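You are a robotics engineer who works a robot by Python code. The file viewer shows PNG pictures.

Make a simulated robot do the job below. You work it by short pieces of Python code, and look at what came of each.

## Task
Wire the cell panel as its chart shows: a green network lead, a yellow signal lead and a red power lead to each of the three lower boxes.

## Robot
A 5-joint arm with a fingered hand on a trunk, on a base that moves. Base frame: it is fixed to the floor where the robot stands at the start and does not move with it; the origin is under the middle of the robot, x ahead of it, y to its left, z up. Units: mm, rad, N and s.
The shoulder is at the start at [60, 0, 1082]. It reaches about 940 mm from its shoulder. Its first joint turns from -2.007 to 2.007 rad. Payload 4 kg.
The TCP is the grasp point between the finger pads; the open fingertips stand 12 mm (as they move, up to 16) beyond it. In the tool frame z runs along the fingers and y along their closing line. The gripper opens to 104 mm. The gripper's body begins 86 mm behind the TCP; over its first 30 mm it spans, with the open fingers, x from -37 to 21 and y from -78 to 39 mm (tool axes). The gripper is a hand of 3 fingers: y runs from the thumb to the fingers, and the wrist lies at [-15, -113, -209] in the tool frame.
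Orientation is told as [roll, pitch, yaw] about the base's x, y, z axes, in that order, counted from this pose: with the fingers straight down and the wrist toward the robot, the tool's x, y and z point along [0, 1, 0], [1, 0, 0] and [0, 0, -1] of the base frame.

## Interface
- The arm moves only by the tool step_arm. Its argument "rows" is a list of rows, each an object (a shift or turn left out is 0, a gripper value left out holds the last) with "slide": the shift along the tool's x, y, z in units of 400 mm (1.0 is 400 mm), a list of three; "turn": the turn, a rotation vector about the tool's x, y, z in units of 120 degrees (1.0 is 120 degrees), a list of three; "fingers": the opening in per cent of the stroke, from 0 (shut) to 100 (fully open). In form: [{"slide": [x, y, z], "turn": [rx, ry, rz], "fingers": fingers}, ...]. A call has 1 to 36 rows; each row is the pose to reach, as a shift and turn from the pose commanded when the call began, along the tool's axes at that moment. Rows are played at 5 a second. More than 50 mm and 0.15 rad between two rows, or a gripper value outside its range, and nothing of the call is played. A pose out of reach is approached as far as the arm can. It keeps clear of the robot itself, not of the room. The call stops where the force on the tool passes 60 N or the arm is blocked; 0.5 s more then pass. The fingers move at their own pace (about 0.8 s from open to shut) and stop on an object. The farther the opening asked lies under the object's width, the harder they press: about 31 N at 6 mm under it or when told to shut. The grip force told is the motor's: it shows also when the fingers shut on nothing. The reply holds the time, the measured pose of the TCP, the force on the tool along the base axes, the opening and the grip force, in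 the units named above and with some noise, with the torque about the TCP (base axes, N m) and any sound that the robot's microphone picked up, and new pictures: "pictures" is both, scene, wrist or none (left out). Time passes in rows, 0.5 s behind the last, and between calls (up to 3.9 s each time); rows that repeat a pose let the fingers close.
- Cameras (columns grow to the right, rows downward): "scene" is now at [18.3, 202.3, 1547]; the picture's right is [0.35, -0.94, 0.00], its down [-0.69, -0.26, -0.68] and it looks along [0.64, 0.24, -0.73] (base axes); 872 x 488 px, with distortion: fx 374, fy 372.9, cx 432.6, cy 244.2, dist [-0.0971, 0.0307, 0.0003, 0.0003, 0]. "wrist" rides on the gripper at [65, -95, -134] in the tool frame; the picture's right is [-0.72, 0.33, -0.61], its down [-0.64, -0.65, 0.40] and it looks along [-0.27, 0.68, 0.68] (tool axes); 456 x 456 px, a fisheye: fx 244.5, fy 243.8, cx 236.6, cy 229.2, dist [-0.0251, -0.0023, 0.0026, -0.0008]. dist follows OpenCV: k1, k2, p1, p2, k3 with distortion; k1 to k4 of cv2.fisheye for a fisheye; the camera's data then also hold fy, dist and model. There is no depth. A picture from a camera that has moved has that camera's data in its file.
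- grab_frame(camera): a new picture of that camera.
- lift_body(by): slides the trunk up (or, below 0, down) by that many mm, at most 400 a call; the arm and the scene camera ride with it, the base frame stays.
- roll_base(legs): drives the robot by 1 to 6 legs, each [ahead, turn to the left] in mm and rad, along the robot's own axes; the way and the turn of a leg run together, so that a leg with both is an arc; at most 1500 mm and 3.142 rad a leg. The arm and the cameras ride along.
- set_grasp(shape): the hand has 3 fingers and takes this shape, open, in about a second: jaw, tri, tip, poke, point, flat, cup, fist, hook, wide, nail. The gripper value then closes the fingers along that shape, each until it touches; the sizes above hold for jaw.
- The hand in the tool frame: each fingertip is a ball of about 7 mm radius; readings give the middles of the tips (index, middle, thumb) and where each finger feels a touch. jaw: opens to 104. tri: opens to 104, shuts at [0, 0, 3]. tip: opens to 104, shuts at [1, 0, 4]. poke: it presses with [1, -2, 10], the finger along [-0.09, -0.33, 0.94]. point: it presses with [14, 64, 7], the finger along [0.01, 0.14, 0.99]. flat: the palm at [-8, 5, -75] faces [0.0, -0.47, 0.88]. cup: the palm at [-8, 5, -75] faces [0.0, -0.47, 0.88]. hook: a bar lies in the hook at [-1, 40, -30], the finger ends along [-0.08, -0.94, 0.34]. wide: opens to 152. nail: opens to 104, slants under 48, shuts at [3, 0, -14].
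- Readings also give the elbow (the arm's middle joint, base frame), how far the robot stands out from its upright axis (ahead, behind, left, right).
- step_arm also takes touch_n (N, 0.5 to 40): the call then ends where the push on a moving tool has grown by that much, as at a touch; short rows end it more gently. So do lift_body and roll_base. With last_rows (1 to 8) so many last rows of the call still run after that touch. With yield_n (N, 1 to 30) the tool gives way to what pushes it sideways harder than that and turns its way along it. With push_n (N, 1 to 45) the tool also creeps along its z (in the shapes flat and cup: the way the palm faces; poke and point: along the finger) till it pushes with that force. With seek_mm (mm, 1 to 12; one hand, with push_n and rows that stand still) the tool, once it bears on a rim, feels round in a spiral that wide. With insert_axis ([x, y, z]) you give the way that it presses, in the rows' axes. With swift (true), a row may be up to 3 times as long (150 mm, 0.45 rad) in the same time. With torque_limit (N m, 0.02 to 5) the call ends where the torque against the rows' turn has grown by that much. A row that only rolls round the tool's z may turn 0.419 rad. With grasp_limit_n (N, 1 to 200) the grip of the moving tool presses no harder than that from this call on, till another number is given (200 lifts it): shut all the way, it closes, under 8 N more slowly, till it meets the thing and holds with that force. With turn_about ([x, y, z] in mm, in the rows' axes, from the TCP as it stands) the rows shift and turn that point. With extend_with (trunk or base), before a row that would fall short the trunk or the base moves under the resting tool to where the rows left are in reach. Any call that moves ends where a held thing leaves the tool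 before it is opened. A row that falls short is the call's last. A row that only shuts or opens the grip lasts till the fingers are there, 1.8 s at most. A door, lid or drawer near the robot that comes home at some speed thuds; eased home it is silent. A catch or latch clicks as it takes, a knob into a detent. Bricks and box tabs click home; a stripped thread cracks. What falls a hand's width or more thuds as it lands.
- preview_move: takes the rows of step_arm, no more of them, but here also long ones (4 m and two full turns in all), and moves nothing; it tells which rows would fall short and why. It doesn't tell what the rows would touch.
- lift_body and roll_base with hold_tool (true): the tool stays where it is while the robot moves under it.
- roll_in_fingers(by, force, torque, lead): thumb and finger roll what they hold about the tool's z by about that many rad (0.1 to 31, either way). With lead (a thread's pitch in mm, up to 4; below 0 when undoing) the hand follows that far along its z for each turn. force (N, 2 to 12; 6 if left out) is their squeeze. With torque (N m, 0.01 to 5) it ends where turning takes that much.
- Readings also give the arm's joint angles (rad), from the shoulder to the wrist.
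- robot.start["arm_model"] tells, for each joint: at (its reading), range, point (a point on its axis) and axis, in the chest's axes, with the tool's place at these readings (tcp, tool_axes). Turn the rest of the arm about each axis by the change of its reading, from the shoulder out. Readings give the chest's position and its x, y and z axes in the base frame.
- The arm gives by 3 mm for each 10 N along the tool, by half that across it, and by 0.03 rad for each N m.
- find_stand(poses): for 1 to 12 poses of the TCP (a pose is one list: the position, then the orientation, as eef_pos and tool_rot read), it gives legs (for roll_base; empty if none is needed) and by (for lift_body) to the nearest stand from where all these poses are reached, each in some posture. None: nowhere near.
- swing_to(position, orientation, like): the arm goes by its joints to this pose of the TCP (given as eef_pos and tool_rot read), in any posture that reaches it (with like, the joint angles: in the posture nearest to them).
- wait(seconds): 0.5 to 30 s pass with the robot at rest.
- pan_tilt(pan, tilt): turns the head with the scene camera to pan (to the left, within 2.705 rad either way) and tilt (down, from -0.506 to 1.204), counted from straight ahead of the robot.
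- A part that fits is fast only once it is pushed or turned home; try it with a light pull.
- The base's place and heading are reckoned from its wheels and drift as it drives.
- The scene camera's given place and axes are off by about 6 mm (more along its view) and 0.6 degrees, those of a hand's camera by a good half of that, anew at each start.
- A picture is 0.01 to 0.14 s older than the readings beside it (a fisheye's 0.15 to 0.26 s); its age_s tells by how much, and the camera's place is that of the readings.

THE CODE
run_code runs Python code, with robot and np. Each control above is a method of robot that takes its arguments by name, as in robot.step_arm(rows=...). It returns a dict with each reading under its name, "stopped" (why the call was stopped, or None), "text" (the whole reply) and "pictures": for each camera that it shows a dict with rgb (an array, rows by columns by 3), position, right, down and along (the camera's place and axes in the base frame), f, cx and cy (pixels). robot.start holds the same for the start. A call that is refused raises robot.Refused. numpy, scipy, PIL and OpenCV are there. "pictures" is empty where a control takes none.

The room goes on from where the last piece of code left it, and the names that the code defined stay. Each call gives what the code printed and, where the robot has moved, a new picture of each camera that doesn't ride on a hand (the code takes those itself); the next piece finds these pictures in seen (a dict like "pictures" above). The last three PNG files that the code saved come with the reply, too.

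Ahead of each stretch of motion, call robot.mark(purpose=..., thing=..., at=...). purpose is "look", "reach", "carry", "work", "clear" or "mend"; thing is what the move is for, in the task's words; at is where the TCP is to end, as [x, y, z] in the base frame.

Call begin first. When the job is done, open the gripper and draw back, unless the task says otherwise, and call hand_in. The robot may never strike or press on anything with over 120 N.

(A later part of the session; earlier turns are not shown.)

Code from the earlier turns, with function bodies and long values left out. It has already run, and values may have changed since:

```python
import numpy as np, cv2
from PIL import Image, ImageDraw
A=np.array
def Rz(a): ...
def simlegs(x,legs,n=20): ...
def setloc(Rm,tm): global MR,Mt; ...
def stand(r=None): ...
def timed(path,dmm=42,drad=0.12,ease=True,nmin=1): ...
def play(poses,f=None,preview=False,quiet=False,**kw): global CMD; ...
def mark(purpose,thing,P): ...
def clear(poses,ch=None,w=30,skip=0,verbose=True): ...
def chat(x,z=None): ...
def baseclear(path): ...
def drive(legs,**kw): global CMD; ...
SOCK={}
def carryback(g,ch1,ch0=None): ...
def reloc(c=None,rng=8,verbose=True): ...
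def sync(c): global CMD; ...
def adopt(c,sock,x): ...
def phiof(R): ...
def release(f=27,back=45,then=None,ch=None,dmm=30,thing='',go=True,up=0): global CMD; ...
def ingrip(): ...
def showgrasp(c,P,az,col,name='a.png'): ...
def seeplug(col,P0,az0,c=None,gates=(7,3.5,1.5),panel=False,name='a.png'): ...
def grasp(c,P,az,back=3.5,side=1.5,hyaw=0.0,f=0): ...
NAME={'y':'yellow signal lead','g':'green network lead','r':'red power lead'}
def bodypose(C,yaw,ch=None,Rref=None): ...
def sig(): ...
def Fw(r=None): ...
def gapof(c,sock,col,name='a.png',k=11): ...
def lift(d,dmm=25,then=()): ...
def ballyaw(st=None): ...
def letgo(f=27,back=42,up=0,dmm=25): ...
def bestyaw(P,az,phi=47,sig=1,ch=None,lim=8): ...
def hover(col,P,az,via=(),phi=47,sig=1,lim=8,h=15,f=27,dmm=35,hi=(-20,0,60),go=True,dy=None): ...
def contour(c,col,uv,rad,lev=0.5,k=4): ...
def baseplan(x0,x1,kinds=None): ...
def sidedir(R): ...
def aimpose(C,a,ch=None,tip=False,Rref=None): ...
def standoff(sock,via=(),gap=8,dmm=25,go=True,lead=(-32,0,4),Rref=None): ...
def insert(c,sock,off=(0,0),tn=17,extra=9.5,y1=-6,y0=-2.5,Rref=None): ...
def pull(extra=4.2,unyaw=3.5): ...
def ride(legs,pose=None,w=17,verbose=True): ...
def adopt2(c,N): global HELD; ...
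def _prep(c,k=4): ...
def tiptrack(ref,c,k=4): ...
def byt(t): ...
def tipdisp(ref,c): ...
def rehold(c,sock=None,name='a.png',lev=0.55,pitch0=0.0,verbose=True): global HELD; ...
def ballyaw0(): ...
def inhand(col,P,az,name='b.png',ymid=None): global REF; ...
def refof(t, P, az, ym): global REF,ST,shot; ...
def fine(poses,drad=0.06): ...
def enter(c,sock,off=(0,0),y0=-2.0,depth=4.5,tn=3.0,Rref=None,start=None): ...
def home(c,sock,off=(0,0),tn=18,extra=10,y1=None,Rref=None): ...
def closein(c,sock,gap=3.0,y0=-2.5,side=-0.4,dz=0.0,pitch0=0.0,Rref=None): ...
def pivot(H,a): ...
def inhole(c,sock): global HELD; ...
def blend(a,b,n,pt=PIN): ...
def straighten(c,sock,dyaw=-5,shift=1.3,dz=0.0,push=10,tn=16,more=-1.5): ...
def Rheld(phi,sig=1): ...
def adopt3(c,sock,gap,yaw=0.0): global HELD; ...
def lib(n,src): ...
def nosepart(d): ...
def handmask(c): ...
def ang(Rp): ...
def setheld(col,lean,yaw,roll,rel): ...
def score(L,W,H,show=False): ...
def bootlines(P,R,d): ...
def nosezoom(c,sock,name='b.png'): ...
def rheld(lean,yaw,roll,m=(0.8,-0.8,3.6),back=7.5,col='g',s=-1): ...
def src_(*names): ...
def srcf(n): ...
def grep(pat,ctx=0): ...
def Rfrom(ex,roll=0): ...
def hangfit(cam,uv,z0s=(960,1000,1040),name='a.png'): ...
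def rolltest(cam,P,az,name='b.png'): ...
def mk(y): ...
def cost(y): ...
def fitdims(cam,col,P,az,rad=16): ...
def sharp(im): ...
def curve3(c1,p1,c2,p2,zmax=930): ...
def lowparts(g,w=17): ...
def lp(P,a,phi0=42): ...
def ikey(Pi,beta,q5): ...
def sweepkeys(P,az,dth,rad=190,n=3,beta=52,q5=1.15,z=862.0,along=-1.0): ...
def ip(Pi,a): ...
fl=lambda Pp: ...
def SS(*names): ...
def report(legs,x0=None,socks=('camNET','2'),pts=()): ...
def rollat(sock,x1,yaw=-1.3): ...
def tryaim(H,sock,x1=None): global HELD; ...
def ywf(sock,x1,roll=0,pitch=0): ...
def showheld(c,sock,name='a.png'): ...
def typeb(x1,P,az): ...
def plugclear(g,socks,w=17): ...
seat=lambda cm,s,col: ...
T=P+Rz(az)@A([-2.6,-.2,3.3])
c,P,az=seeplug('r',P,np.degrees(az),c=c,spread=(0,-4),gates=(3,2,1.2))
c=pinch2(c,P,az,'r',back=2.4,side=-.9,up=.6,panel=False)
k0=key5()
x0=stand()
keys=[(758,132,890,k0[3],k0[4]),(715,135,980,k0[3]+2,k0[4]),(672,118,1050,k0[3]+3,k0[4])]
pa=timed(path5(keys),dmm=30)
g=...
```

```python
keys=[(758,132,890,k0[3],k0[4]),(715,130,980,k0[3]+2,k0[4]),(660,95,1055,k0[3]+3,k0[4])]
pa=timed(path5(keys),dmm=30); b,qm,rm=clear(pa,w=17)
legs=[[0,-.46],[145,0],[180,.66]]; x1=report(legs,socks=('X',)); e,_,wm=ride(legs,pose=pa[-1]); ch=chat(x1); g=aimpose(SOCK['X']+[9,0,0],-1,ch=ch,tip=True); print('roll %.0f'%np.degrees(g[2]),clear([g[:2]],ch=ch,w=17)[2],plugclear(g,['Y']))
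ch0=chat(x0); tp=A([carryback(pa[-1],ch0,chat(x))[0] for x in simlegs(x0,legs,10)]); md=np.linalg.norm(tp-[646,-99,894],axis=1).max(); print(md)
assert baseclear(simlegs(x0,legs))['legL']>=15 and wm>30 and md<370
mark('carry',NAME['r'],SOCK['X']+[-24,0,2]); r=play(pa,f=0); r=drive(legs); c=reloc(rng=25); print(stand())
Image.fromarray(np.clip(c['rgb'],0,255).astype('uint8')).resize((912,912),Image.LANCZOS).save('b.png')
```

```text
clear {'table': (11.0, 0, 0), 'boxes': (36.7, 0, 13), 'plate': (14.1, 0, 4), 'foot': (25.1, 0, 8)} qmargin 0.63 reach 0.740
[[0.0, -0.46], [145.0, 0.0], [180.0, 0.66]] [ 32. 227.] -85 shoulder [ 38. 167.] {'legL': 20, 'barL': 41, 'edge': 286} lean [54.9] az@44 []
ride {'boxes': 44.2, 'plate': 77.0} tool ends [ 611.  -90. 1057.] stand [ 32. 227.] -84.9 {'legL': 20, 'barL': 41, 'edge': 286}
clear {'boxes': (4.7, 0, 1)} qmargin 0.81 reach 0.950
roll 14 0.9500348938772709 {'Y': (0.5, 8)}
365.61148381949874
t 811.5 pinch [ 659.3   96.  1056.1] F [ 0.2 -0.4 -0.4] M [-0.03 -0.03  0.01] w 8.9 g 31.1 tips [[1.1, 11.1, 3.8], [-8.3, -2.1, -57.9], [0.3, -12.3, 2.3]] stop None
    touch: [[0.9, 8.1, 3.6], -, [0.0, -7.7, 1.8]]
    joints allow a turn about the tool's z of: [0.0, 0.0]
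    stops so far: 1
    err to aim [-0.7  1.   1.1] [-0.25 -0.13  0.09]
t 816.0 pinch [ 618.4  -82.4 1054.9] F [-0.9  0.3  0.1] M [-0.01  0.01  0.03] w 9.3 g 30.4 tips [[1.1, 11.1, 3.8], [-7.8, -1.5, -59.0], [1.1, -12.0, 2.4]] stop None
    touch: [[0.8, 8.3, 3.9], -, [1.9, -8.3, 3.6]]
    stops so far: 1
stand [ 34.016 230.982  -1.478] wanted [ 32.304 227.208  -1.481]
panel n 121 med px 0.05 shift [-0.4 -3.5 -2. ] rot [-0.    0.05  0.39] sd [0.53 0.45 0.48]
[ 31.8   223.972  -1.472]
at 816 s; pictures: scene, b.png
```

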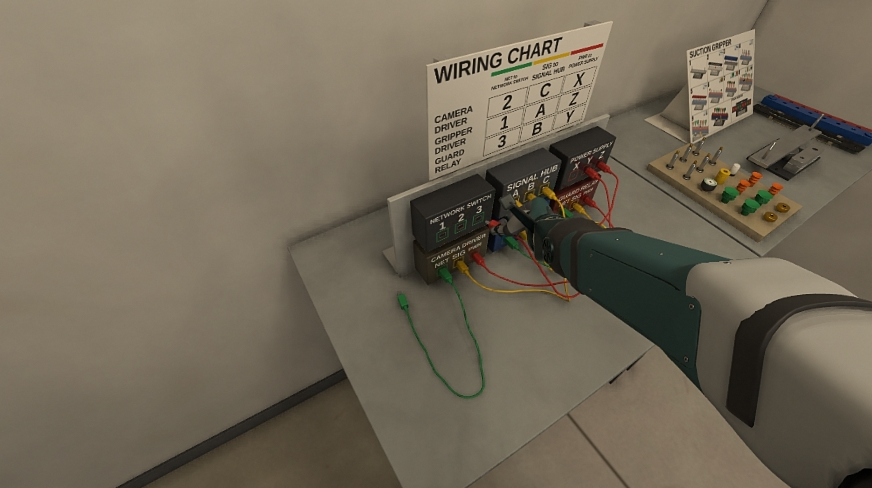

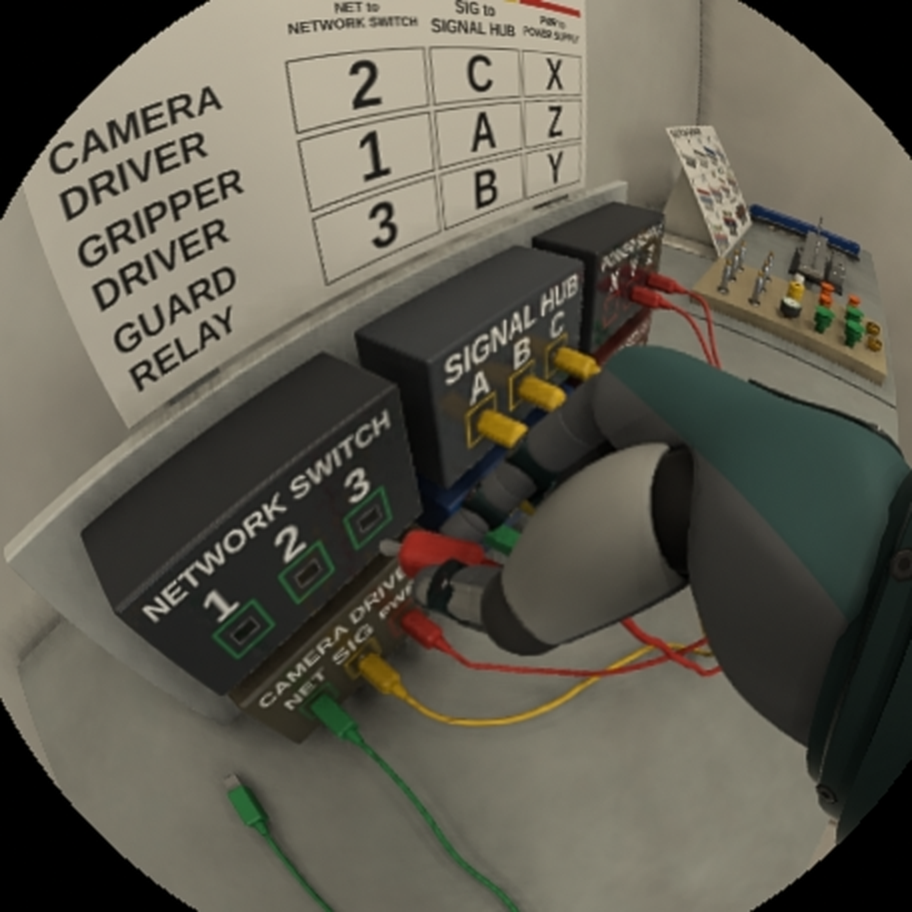

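```python
S=SOCK['X']; k0=key5(); print(k0.round(2)); c=see2('X',starts=(0,),sp=3,sy=4)
pa=tosock('X',[(603,-200,1064,k0[3]+3,k0[4]+.03),(612,-320,1052,k0[3]+5,k0[4]+.08)],gap=8,yaw=0,lead=(-22,8,13),go=False,dmm=30); print([min(plugclear(g,[s])[s][0] for g in pa) for s in 'ABCY'])
r=play(pa+pa[-1:],f=0); c=reloc(verbose=False); c=see2('X',starts=(0,),sp=4,sy=4)
```

```text
[ 618.28  -85.43 1052.87   37.41    1.04]
scene shift px [-1.08 -0.06  0.47] in 374/1256 ['gripSIG', 'guardSIG', 'gripPWR', 'guardPWR', 'Y', 'Z', 'A', 'B', 'C']
n 101/189 29/70 [ 0.2  -0.01]
X nose [-47.8 297.8  45.5] yaw,pitch,roll [20.2 -2.2 10.9] | lean 45.2 yaw 0.3 roll -8.5 pinch rel [-2.5  0.1  0.5]
clear {'boxes': (22.6, 12, 1)} qmargin 0.63 reach 0.916
13 rows; roll 14.6 [ 657.   -373.47 1007.39   38.6     1.13]
[57.2, 58.1, 52.6, 6.9]
t 819.1 pinch [ 656.7 -373.2 1009.5] F [0.7 0.1 0.3] M [0.01 0.01 0.01] w 9.3 g 30.7 tips [[1.1, 11.1, 3.8], [-7.8, -1.5, -59.0], [1.1, -12.0, 2.4]] stop None
    touch: [[1.5, 7.8, 3.6], -, [1.1, -8.1, 3.5]]
    joints allow a turn about the tool's z of: [0.0, 0.0]
    stops so far: 1
    err to aim [-0.3  0.2  2.1] [-0.29 -0.07  0.22]
scene shift px [-0.49 -0.35  0.57] in 527/1566 ['gripSIG', 'guardSIG', 'gripPWR', 'guardPWR', 'Y', 'Z', 'A', 'B', 'C']
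n 75/244 43/340 [ 0.28 -0.03]
X nose [-8.7 -0.3  3.8] yaw,pitch,roll [-0.   4.2  8.6] | lean 40.9 yaw 0.6 roll -2.9 pinch rel [-2.6 -0.2  0.2]
at 819 s; pictures: scene, a.png
```

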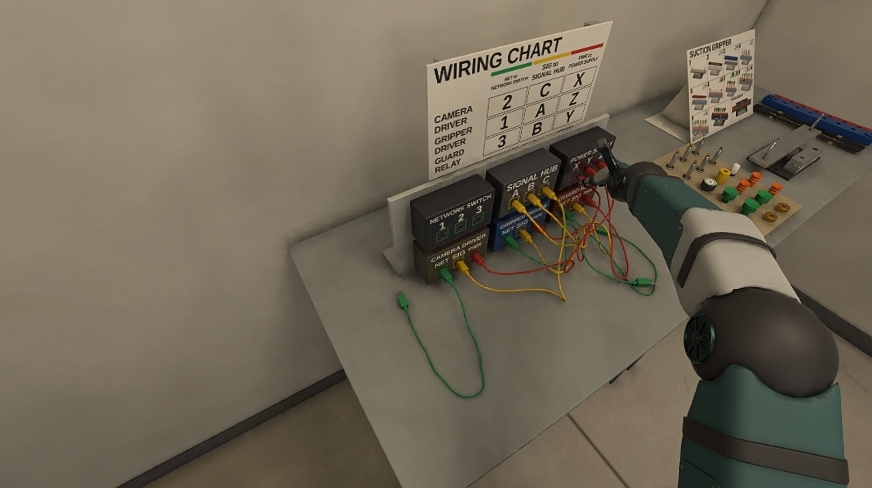

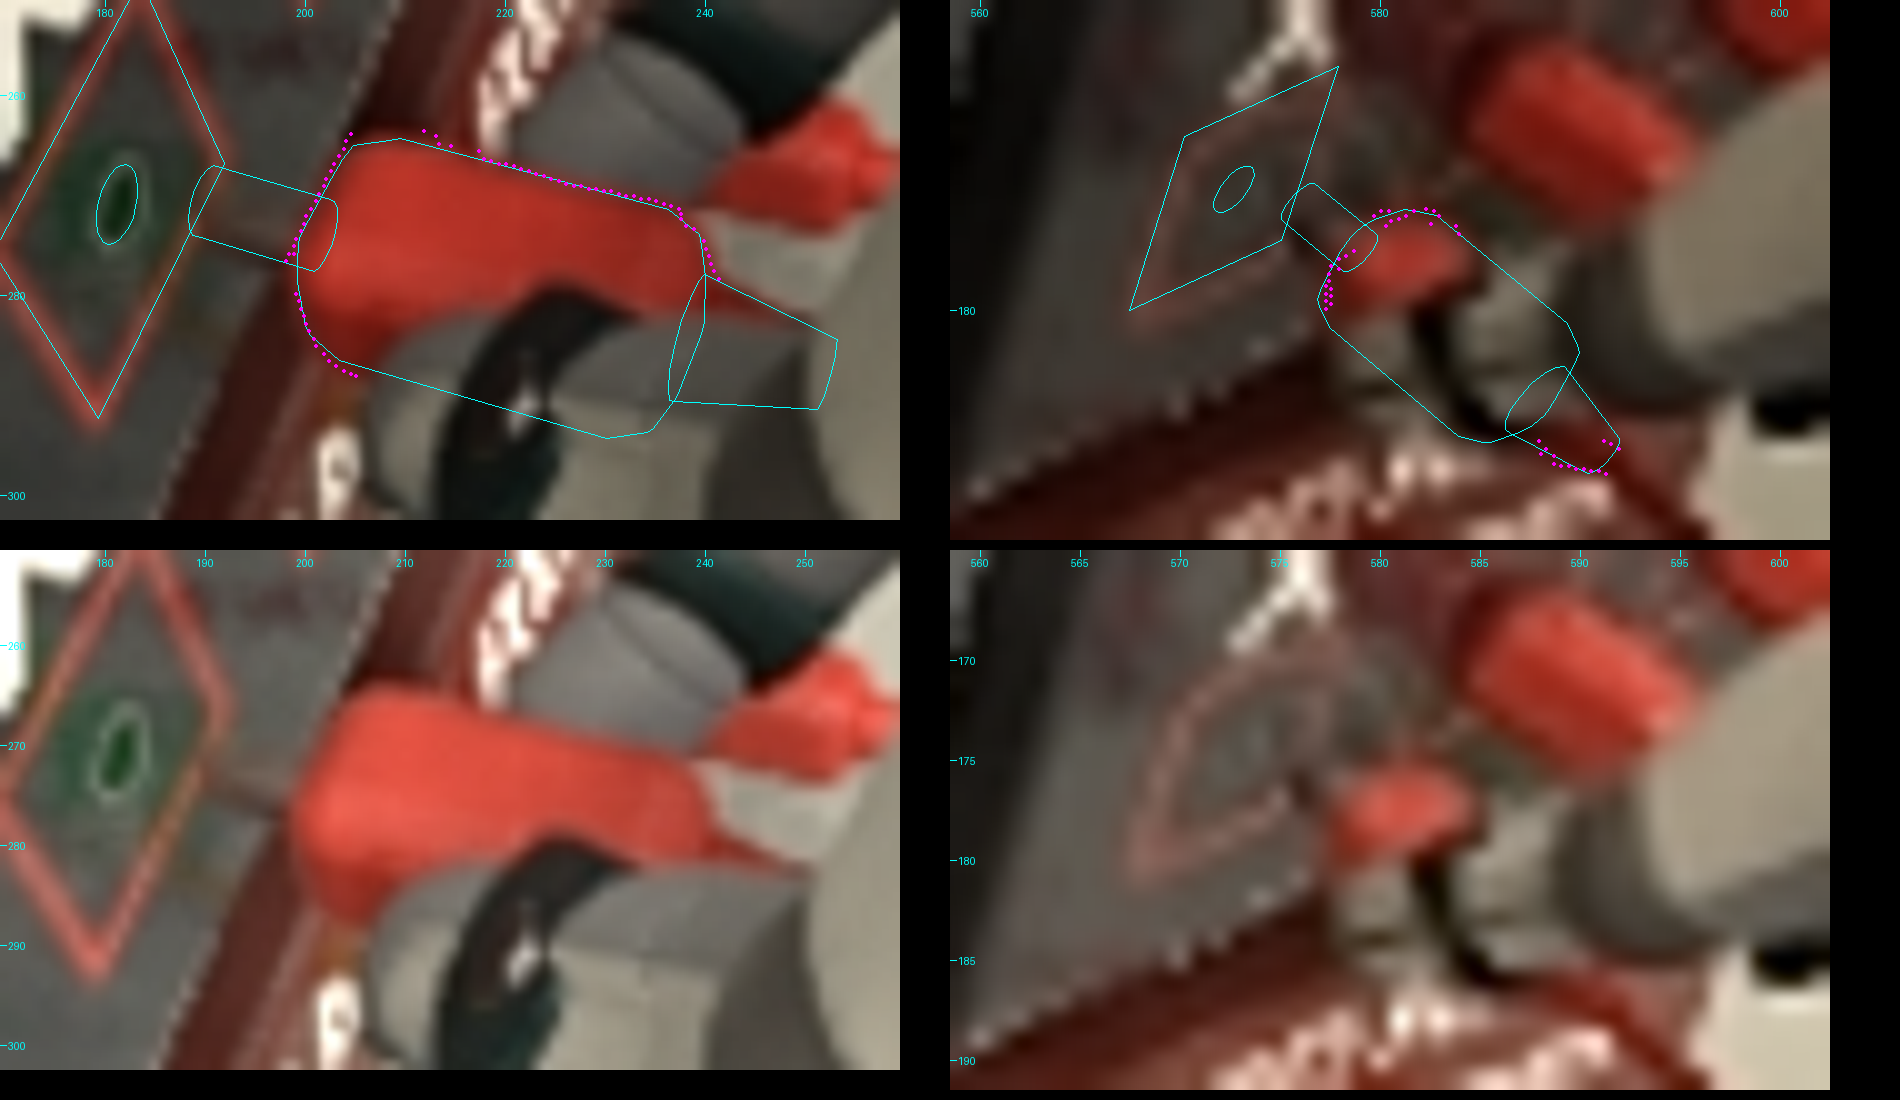

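```python
lib(78,'''
scenefix1=scenefix
def scenefix(cs,sock=None,names=None,verbose=True):
    """seated plugs first, then the free socket's own frame within a pixel of that"""
    w=scenefix1(cs,sock,names,verbose=False)
    if sock is None or sock in DONE: return w
    ch=chroma(np.asarray(w['rgb'],np.float32)); P=fpts(); uv=proj(w,P); hp=np.clip(ch-cv2.GaussianBlur(ch,(0,0),2.0),-20,20)
    free=[s for s in SOCK if s not in DONE and np.linalg.norm(SOCK[s]-SOCK[sock])<100]; ok=np.min([np.linalg.norm(P-SOCK[s],axis=1) for s in free],0)<20
    g=np.arange(-1.3,1.31,.05); D=A([[a,b] for a in g for b in g]); Sx=samp(hp,uv[ok][None]+D[:,None])[:,np.arange(ok.sum()),FC[ok]].mean(1); d=D[Sx.argmax()]
    if verbose: print('frame shift px',d.round(2),'score %.1f'%Sx.max(),free)
    return dict(w,cx=w['cx']+d[0],cy=w['cy']+d[1])
''')
c=see2('X',n=16,starts=(0,),sp=4,sy=4); ringlook(c,'X')
```

```text
frame shift px [0.2 0.6] score 4.3 ['X']
n 74/236 46/341 [ 0.06 -0.01]
X nose [-8.9 -0.   4.3] yaw,pitch,roll [0.3 4.  4.1] | lean 41.1 yaw 0.8 roll 1.6 pinch rel [-2.5 -0.4 -0.4]
[181.24 270.94] per mm u,v,z [[-1.11, -0.3], [-0.54, 1.05], [-0.37, -0.7]]
[572.84 174.62] per mm u,v,z [[-0.32, -0.23], [-0.3, 0.14], [0.11, -0.34]]
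at 819 s; pictures: a.png, b.png
```

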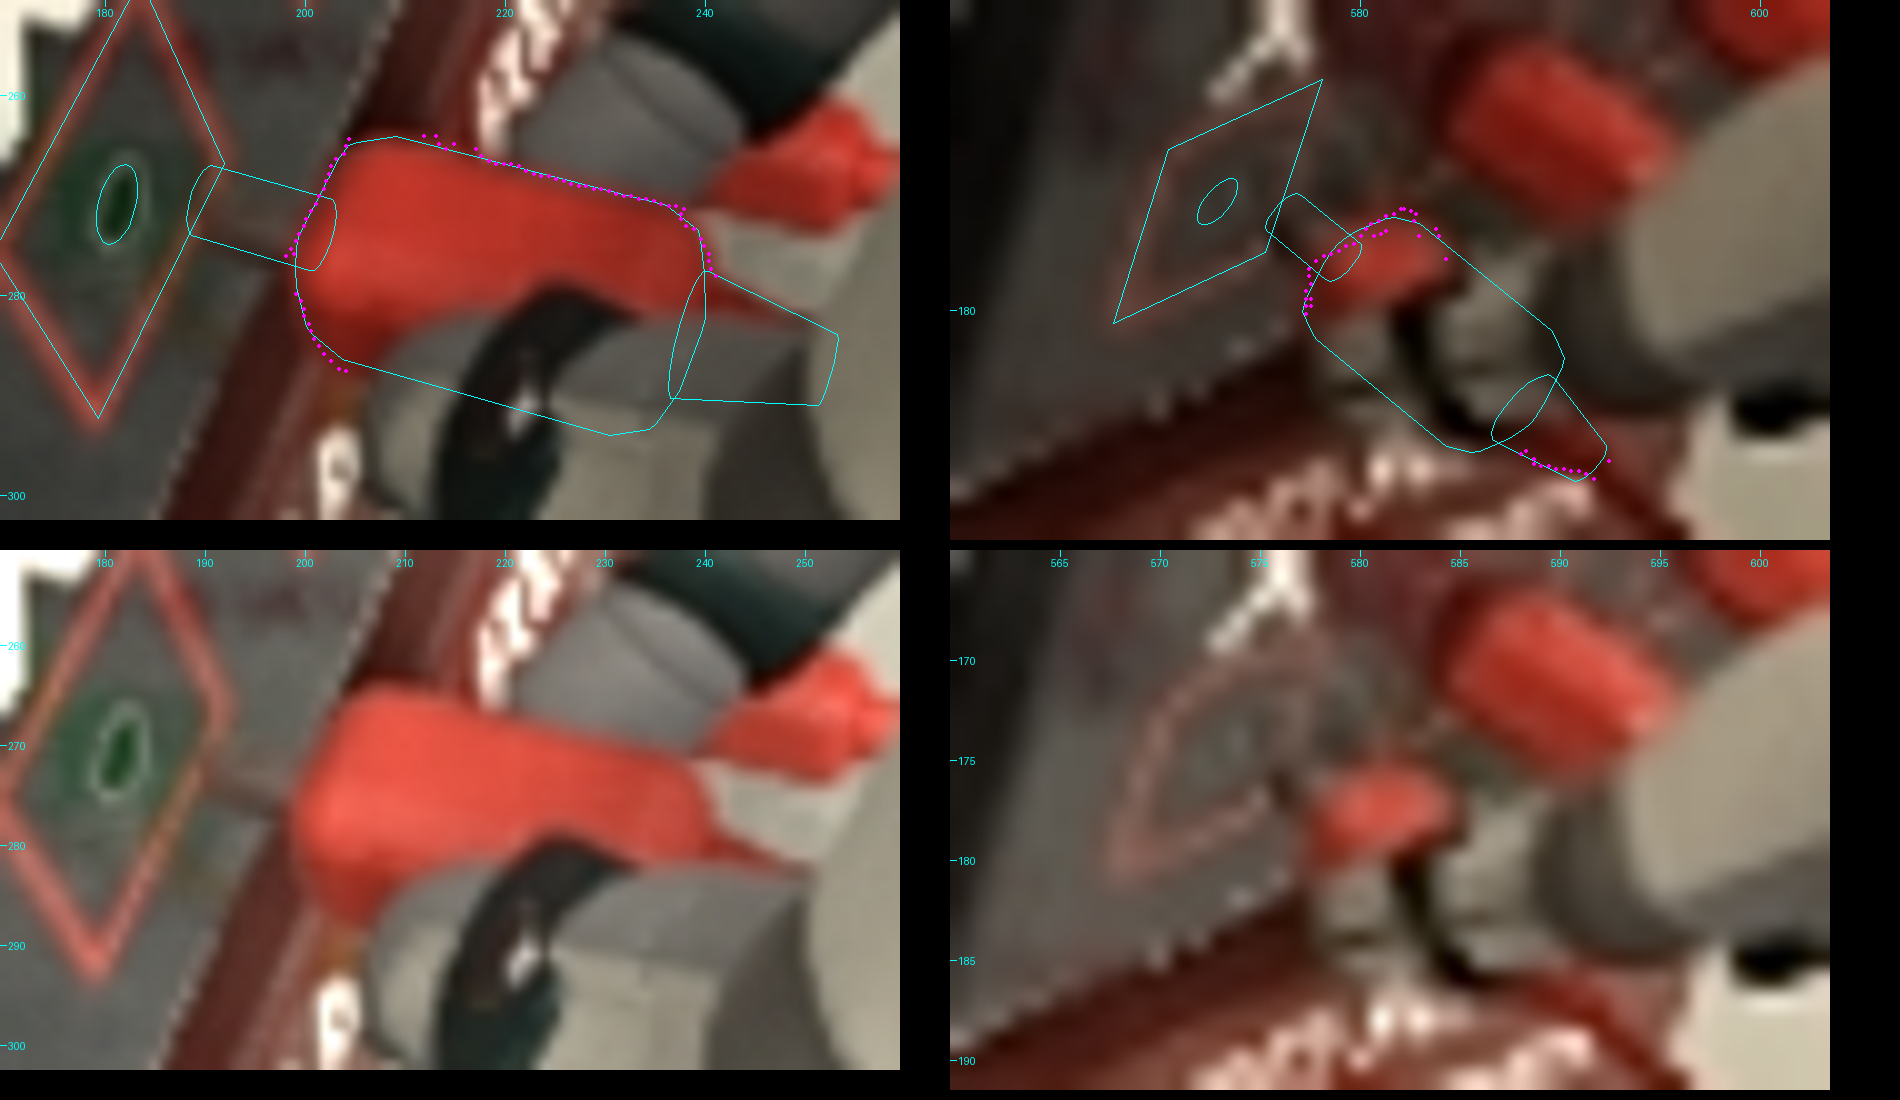

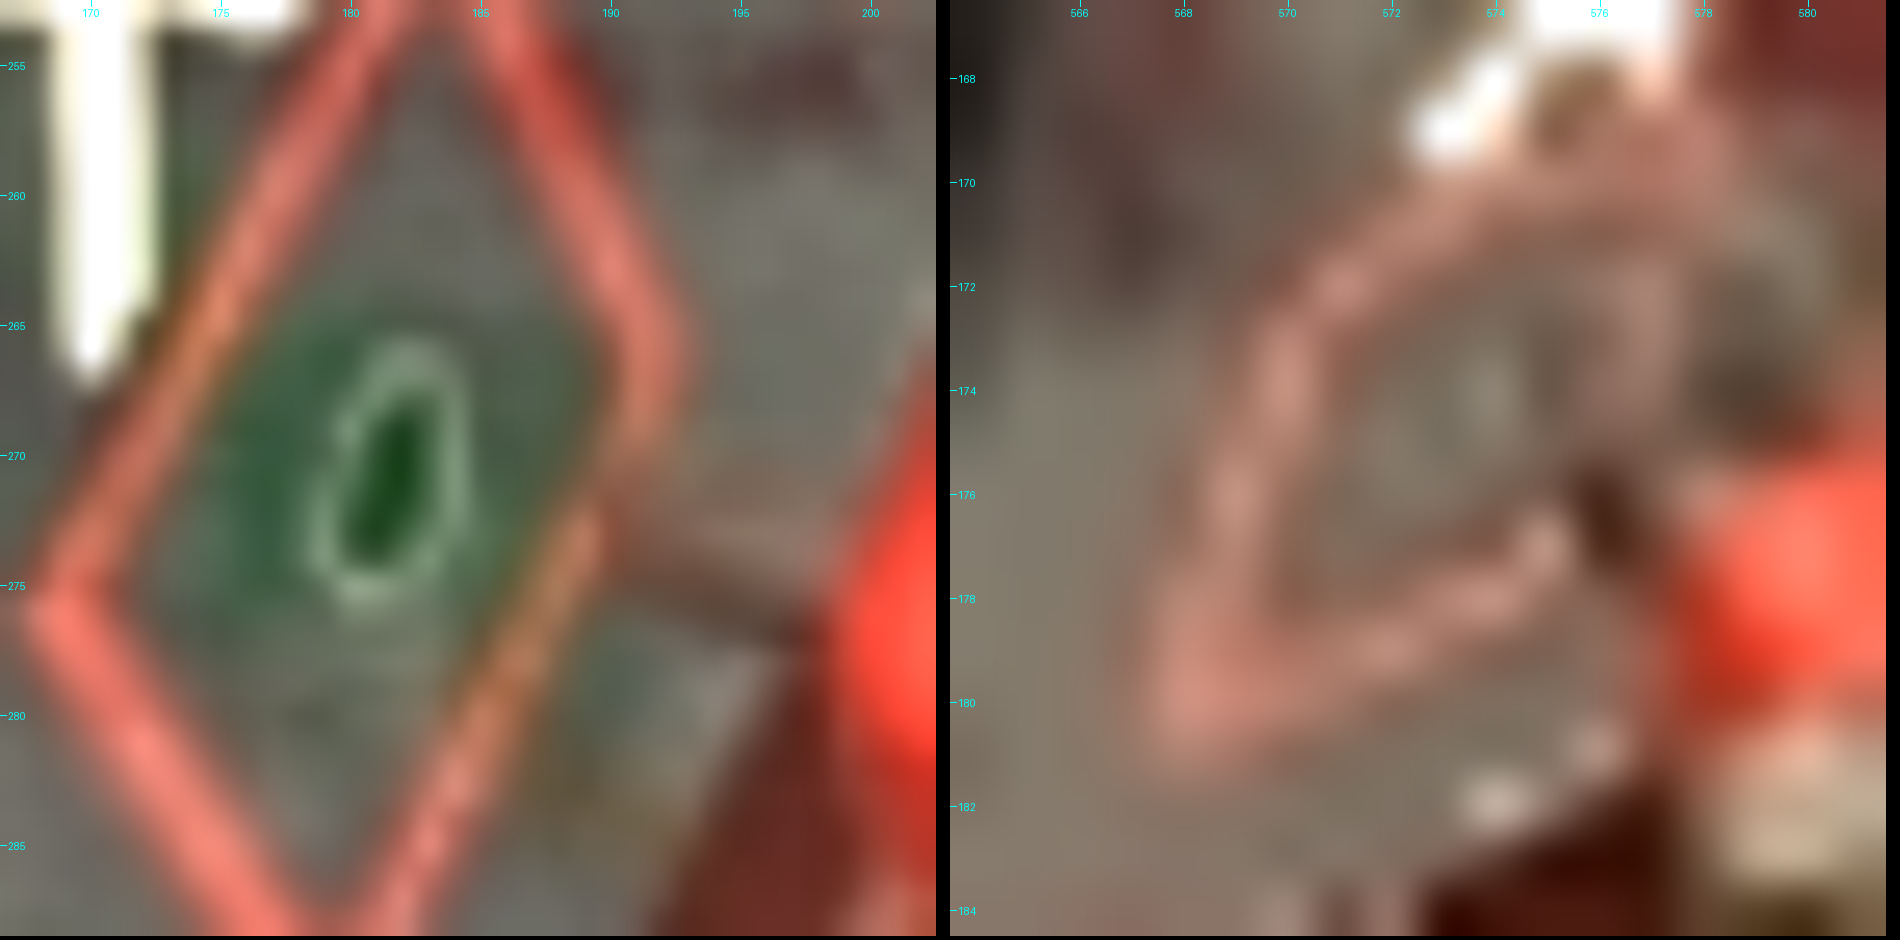

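```python
pa=square(c,'X',gap=2.8,yaw=0.5,pitch=1,off=(0,-.3),go=False)
print([plugclear(g,['Y'],w=9) for g in pa])
r=square(c,'X',gap=2.8,yaw=0.5,pitch=1,off=(0,-.3))
c=reloc(verbose=False)
c=see2('X',starts=(0,),sp=3,sy=3); ringlook(c,'X'); print(Fw().round(1))
```

```text
clear {'boxes': (17.5, 3, 1)} qmargin 0.88 reach 0.940
4 rows; roll 7.1 hand turns [3.  3.  0.4]
[{'Y': (7.8, 8)}, {'Y': (5.4, 8)}, {'Y': (3.2, 8)}, {'Y': (2.2, 8)}]
clear {'boxes': (17.5, 3, 1)} qmargin 0.88 reach 0.940
4 rows; roll 7.1 hand turns [3.  3.  0.4]
t 820.4 pinch [ 662.7 -374.5 1005.9] F [-1.7 -0.4 -0.3] M [ 0.02  0.01 -0.01] w 9.3 g 31.5 tips [[1.1, 11.1, 3.8], [-7.8, -1.5, -59.0], [1.1, -12.0, 2.4]] stop None
    touch: [[0.2, 7.6, 3.4], -, [0.2, -8.1, 3.0]]
    joints allow a turn about the tool's z of: [0.0, 0.0]
    stops so far: 1
    err to aim [ 0.5 -0.4  0.2] [ 0.02 -0.03 -0.12]
frame shift px [0.05 0.7 ] score 3.2 ['X']
n 87/222 45/311 [0.33 0.  ]
X nose [-2.   0.1 -1. ] yaw,pitch,roll [1.8 0.8 7.9] | lean 41.4 yaw 2.1 roll 0.9 pinch rel [-2.7 -0.4  0.2]
[186.86 270.33] per mm u,v,z [[-1.19, -0.35], [-0.54, 1.13], [-0.33, -0.65]]
[572.9  174.67] per mm u,v,z [[-0.32, -0.23], [-0.3, 0.14], [0.11, -0.34]]
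[-1.7 -0.4 -0.3]
at 821 s; pictures: scene, a.png, b.png
```

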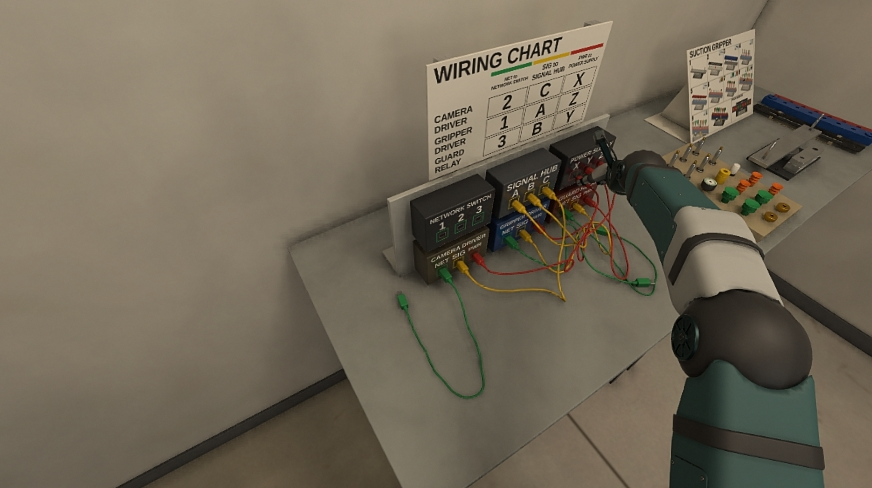

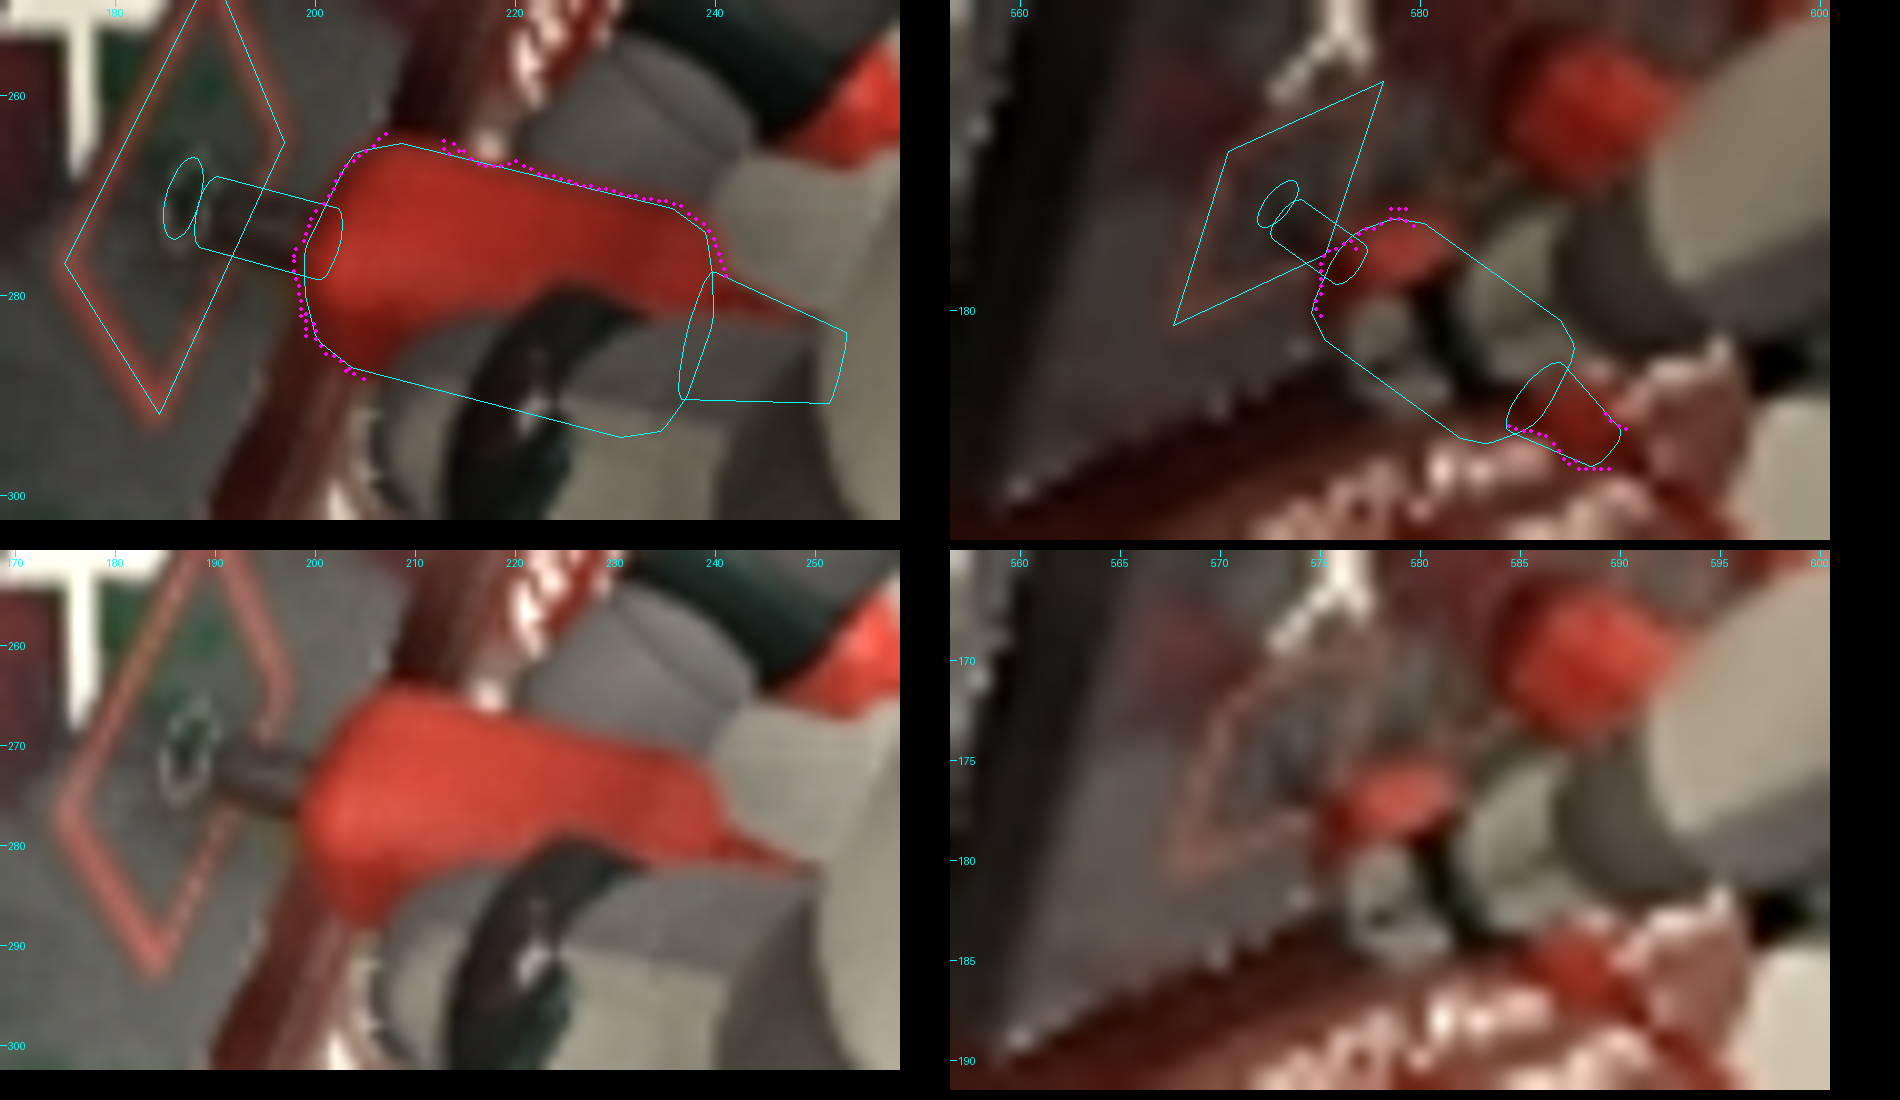

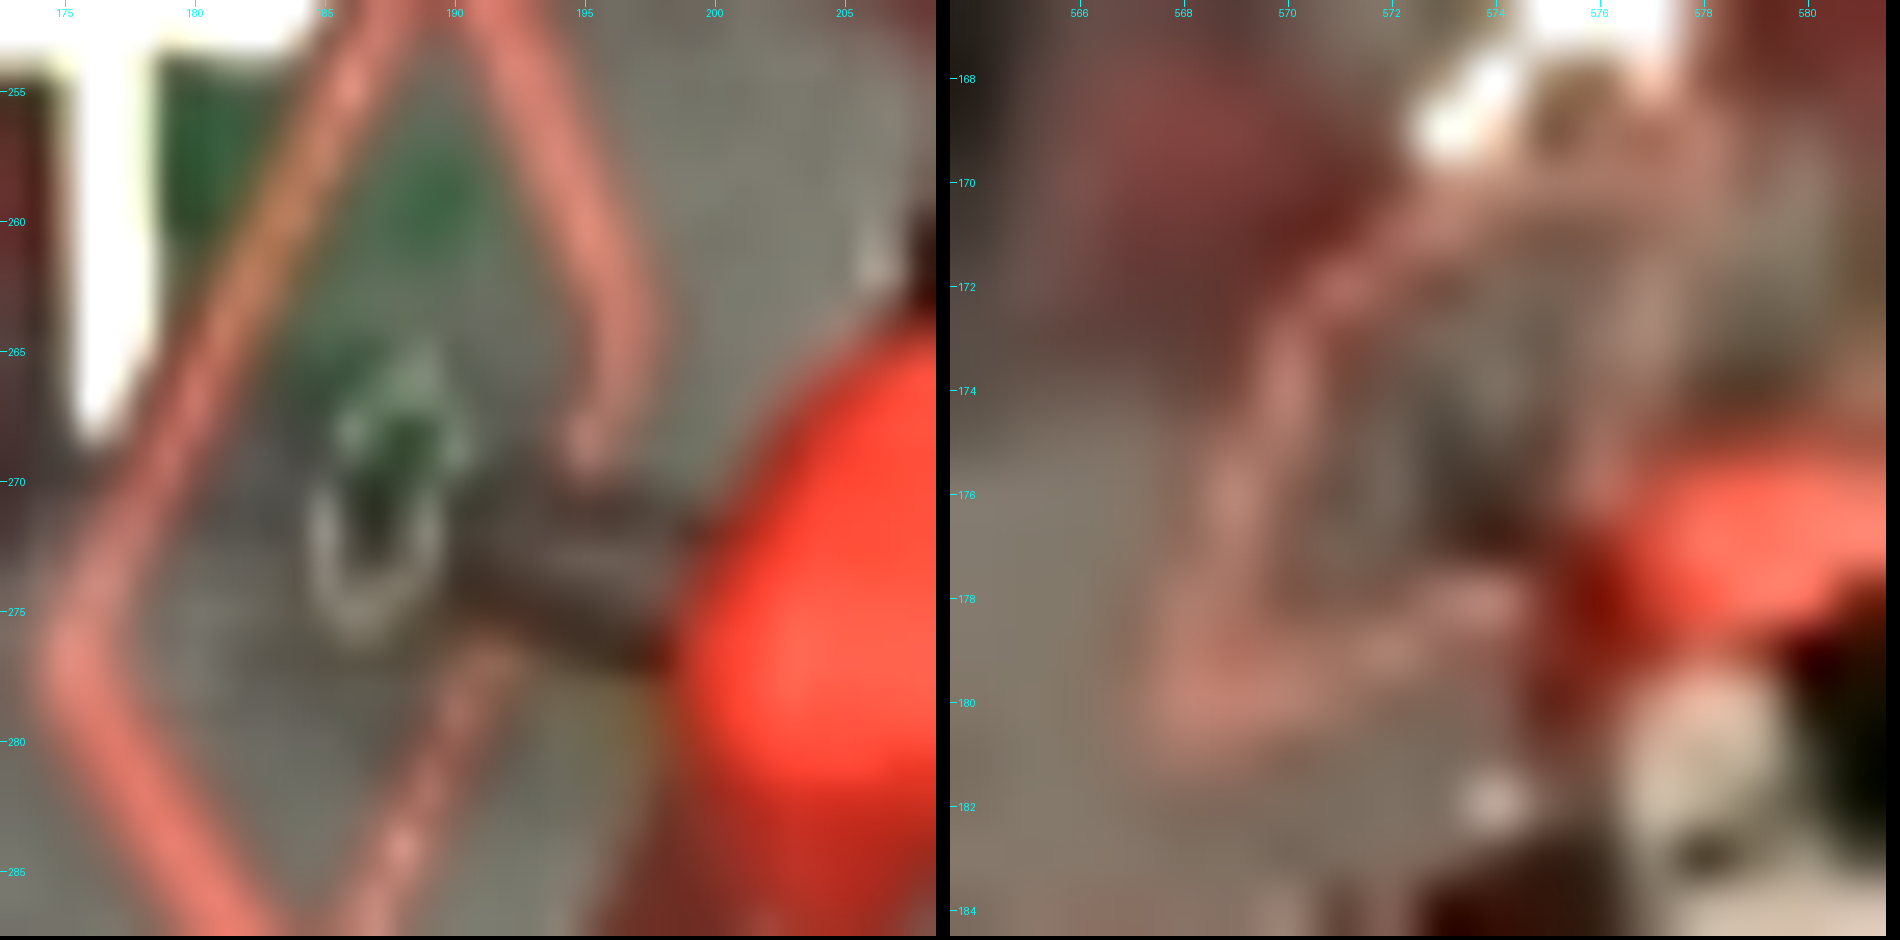

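```python
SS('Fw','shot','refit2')
Fs=[]
for i in range(8):
    r=robot.grab_frame(camera='wrist'); Fs.append(MR@A(r['force']))
print(np.round(Fs,1)); print(np.mean(Fs,0).round(2)); print(r['touch'],r['grasp_force'])
```

```text
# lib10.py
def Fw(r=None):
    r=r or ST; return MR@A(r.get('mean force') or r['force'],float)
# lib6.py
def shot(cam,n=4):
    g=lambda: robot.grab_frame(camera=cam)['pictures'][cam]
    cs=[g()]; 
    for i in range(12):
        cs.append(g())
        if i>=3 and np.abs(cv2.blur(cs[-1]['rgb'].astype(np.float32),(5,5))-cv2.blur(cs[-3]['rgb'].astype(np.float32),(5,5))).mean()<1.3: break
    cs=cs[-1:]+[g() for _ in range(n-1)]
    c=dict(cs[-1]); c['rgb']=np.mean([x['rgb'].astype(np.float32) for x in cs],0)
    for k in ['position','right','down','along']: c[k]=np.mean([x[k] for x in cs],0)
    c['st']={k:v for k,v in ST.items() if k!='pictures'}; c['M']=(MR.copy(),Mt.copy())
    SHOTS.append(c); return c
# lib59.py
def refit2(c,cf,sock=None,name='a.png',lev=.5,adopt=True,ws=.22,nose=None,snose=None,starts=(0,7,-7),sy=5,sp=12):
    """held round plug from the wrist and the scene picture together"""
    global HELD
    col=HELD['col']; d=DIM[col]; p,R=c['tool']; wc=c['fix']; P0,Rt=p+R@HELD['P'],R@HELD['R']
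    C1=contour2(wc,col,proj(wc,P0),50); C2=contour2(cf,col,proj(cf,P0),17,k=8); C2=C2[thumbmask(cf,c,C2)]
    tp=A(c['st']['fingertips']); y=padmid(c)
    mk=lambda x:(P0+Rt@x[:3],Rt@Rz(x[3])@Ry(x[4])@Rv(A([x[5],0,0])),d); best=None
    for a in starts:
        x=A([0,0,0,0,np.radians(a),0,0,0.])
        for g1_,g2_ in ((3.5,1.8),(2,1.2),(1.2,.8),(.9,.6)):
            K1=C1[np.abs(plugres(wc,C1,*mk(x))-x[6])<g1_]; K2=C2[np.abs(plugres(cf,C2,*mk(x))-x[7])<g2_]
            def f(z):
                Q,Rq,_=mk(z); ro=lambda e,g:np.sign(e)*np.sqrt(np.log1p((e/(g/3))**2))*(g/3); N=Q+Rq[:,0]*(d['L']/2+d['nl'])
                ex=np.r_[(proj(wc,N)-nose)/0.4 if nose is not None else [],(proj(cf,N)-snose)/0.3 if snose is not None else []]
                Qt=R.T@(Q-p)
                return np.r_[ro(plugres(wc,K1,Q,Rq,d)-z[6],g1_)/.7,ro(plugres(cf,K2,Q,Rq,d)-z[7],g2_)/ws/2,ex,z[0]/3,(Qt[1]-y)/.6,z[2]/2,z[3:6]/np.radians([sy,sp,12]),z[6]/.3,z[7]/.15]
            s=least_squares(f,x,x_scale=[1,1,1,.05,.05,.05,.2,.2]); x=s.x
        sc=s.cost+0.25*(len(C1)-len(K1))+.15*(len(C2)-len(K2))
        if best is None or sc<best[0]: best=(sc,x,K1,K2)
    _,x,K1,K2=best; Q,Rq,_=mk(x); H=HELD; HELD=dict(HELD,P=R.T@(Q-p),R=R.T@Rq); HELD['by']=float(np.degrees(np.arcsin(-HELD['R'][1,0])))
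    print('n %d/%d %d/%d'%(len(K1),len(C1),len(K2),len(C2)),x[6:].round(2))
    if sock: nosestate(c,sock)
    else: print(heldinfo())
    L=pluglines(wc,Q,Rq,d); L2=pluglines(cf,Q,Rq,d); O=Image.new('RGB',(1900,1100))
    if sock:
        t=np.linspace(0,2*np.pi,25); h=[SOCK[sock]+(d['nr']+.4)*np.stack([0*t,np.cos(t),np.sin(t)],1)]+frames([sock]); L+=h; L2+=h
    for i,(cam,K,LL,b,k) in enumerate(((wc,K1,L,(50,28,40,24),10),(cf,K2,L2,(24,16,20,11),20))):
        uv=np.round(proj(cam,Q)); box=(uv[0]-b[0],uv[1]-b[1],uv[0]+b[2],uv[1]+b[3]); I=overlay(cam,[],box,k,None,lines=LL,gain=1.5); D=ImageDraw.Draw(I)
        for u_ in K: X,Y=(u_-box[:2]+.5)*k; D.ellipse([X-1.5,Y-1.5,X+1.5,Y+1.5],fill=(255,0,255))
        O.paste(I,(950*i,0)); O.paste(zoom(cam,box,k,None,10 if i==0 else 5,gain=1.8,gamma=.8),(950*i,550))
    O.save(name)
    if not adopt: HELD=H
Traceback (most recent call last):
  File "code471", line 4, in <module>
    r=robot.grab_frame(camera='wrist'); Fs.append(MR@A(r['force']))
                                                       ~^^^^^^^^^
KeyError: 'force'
at 821 s; pictures: none, as the robot has not moved
```

```python
feed(c,-.15,1.1,7.5,back=.4); print(Fw().round(1))
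c=reloc(verbose=False)
c=see2('X',starts=(0,),sp=3,sy=3); ringlook(c,'X')
```

```text
hand turns [ 0.1 -0.1  0.2]
t 823.7 pinch [ 667.  -376.8 1008.1] F [-1.2 -1.1  0.3] M [ 0.01  0.01 -0.02] w 9.3 g 30.6 tips [[1.1, 11.1, 3.8], [-7.8, -1.5, -59.0], [0.1, -11.8, 2.6]] stop stopped in row 10: the force on the tool changed by as much as was asked; the commanded pose now lies on the row's line, as far along as the tool got
    touch: [[0.2, 7.9, 4.1], -, [1.2, -8.6, 1.9]]
    joints allow a turn about the tool's z of: [0.0, 0.0]
    stops so far: 1
    stopped in row 10: the force on the tool changed by as much as was asked; the commanded pose now lies on the row's line, as far along as the tool got
    err to aim [-2.6 -1.9  1.3] [-0.15 -0.06 -0.21]
[-1.2 -1.1  0.3]
frame shift px [0.35 0.85] score 4.6 ['X']
n 80/210 56/312 [ 0.21 -0.02]
X nose [ 2.  -0.1  1.3] yaw,pitch,roll [3.  1.8 9.6] | lean 40.7 yaw 3.3 roll -0.7 pinch rel [-1.9 -0.4  0.4]
[192.93 274.  ] per mm u,v,z [[-1.2, -0.36], [-0.53, 1.14], [-0.31, -0.63]]
[573.02 174.85] per mm u,v,z [[-0.32, -0.23], [-0.3, 0.14], [0.11, -0.34]]
at 824 s; pictures: scene, a.png, b.png
```

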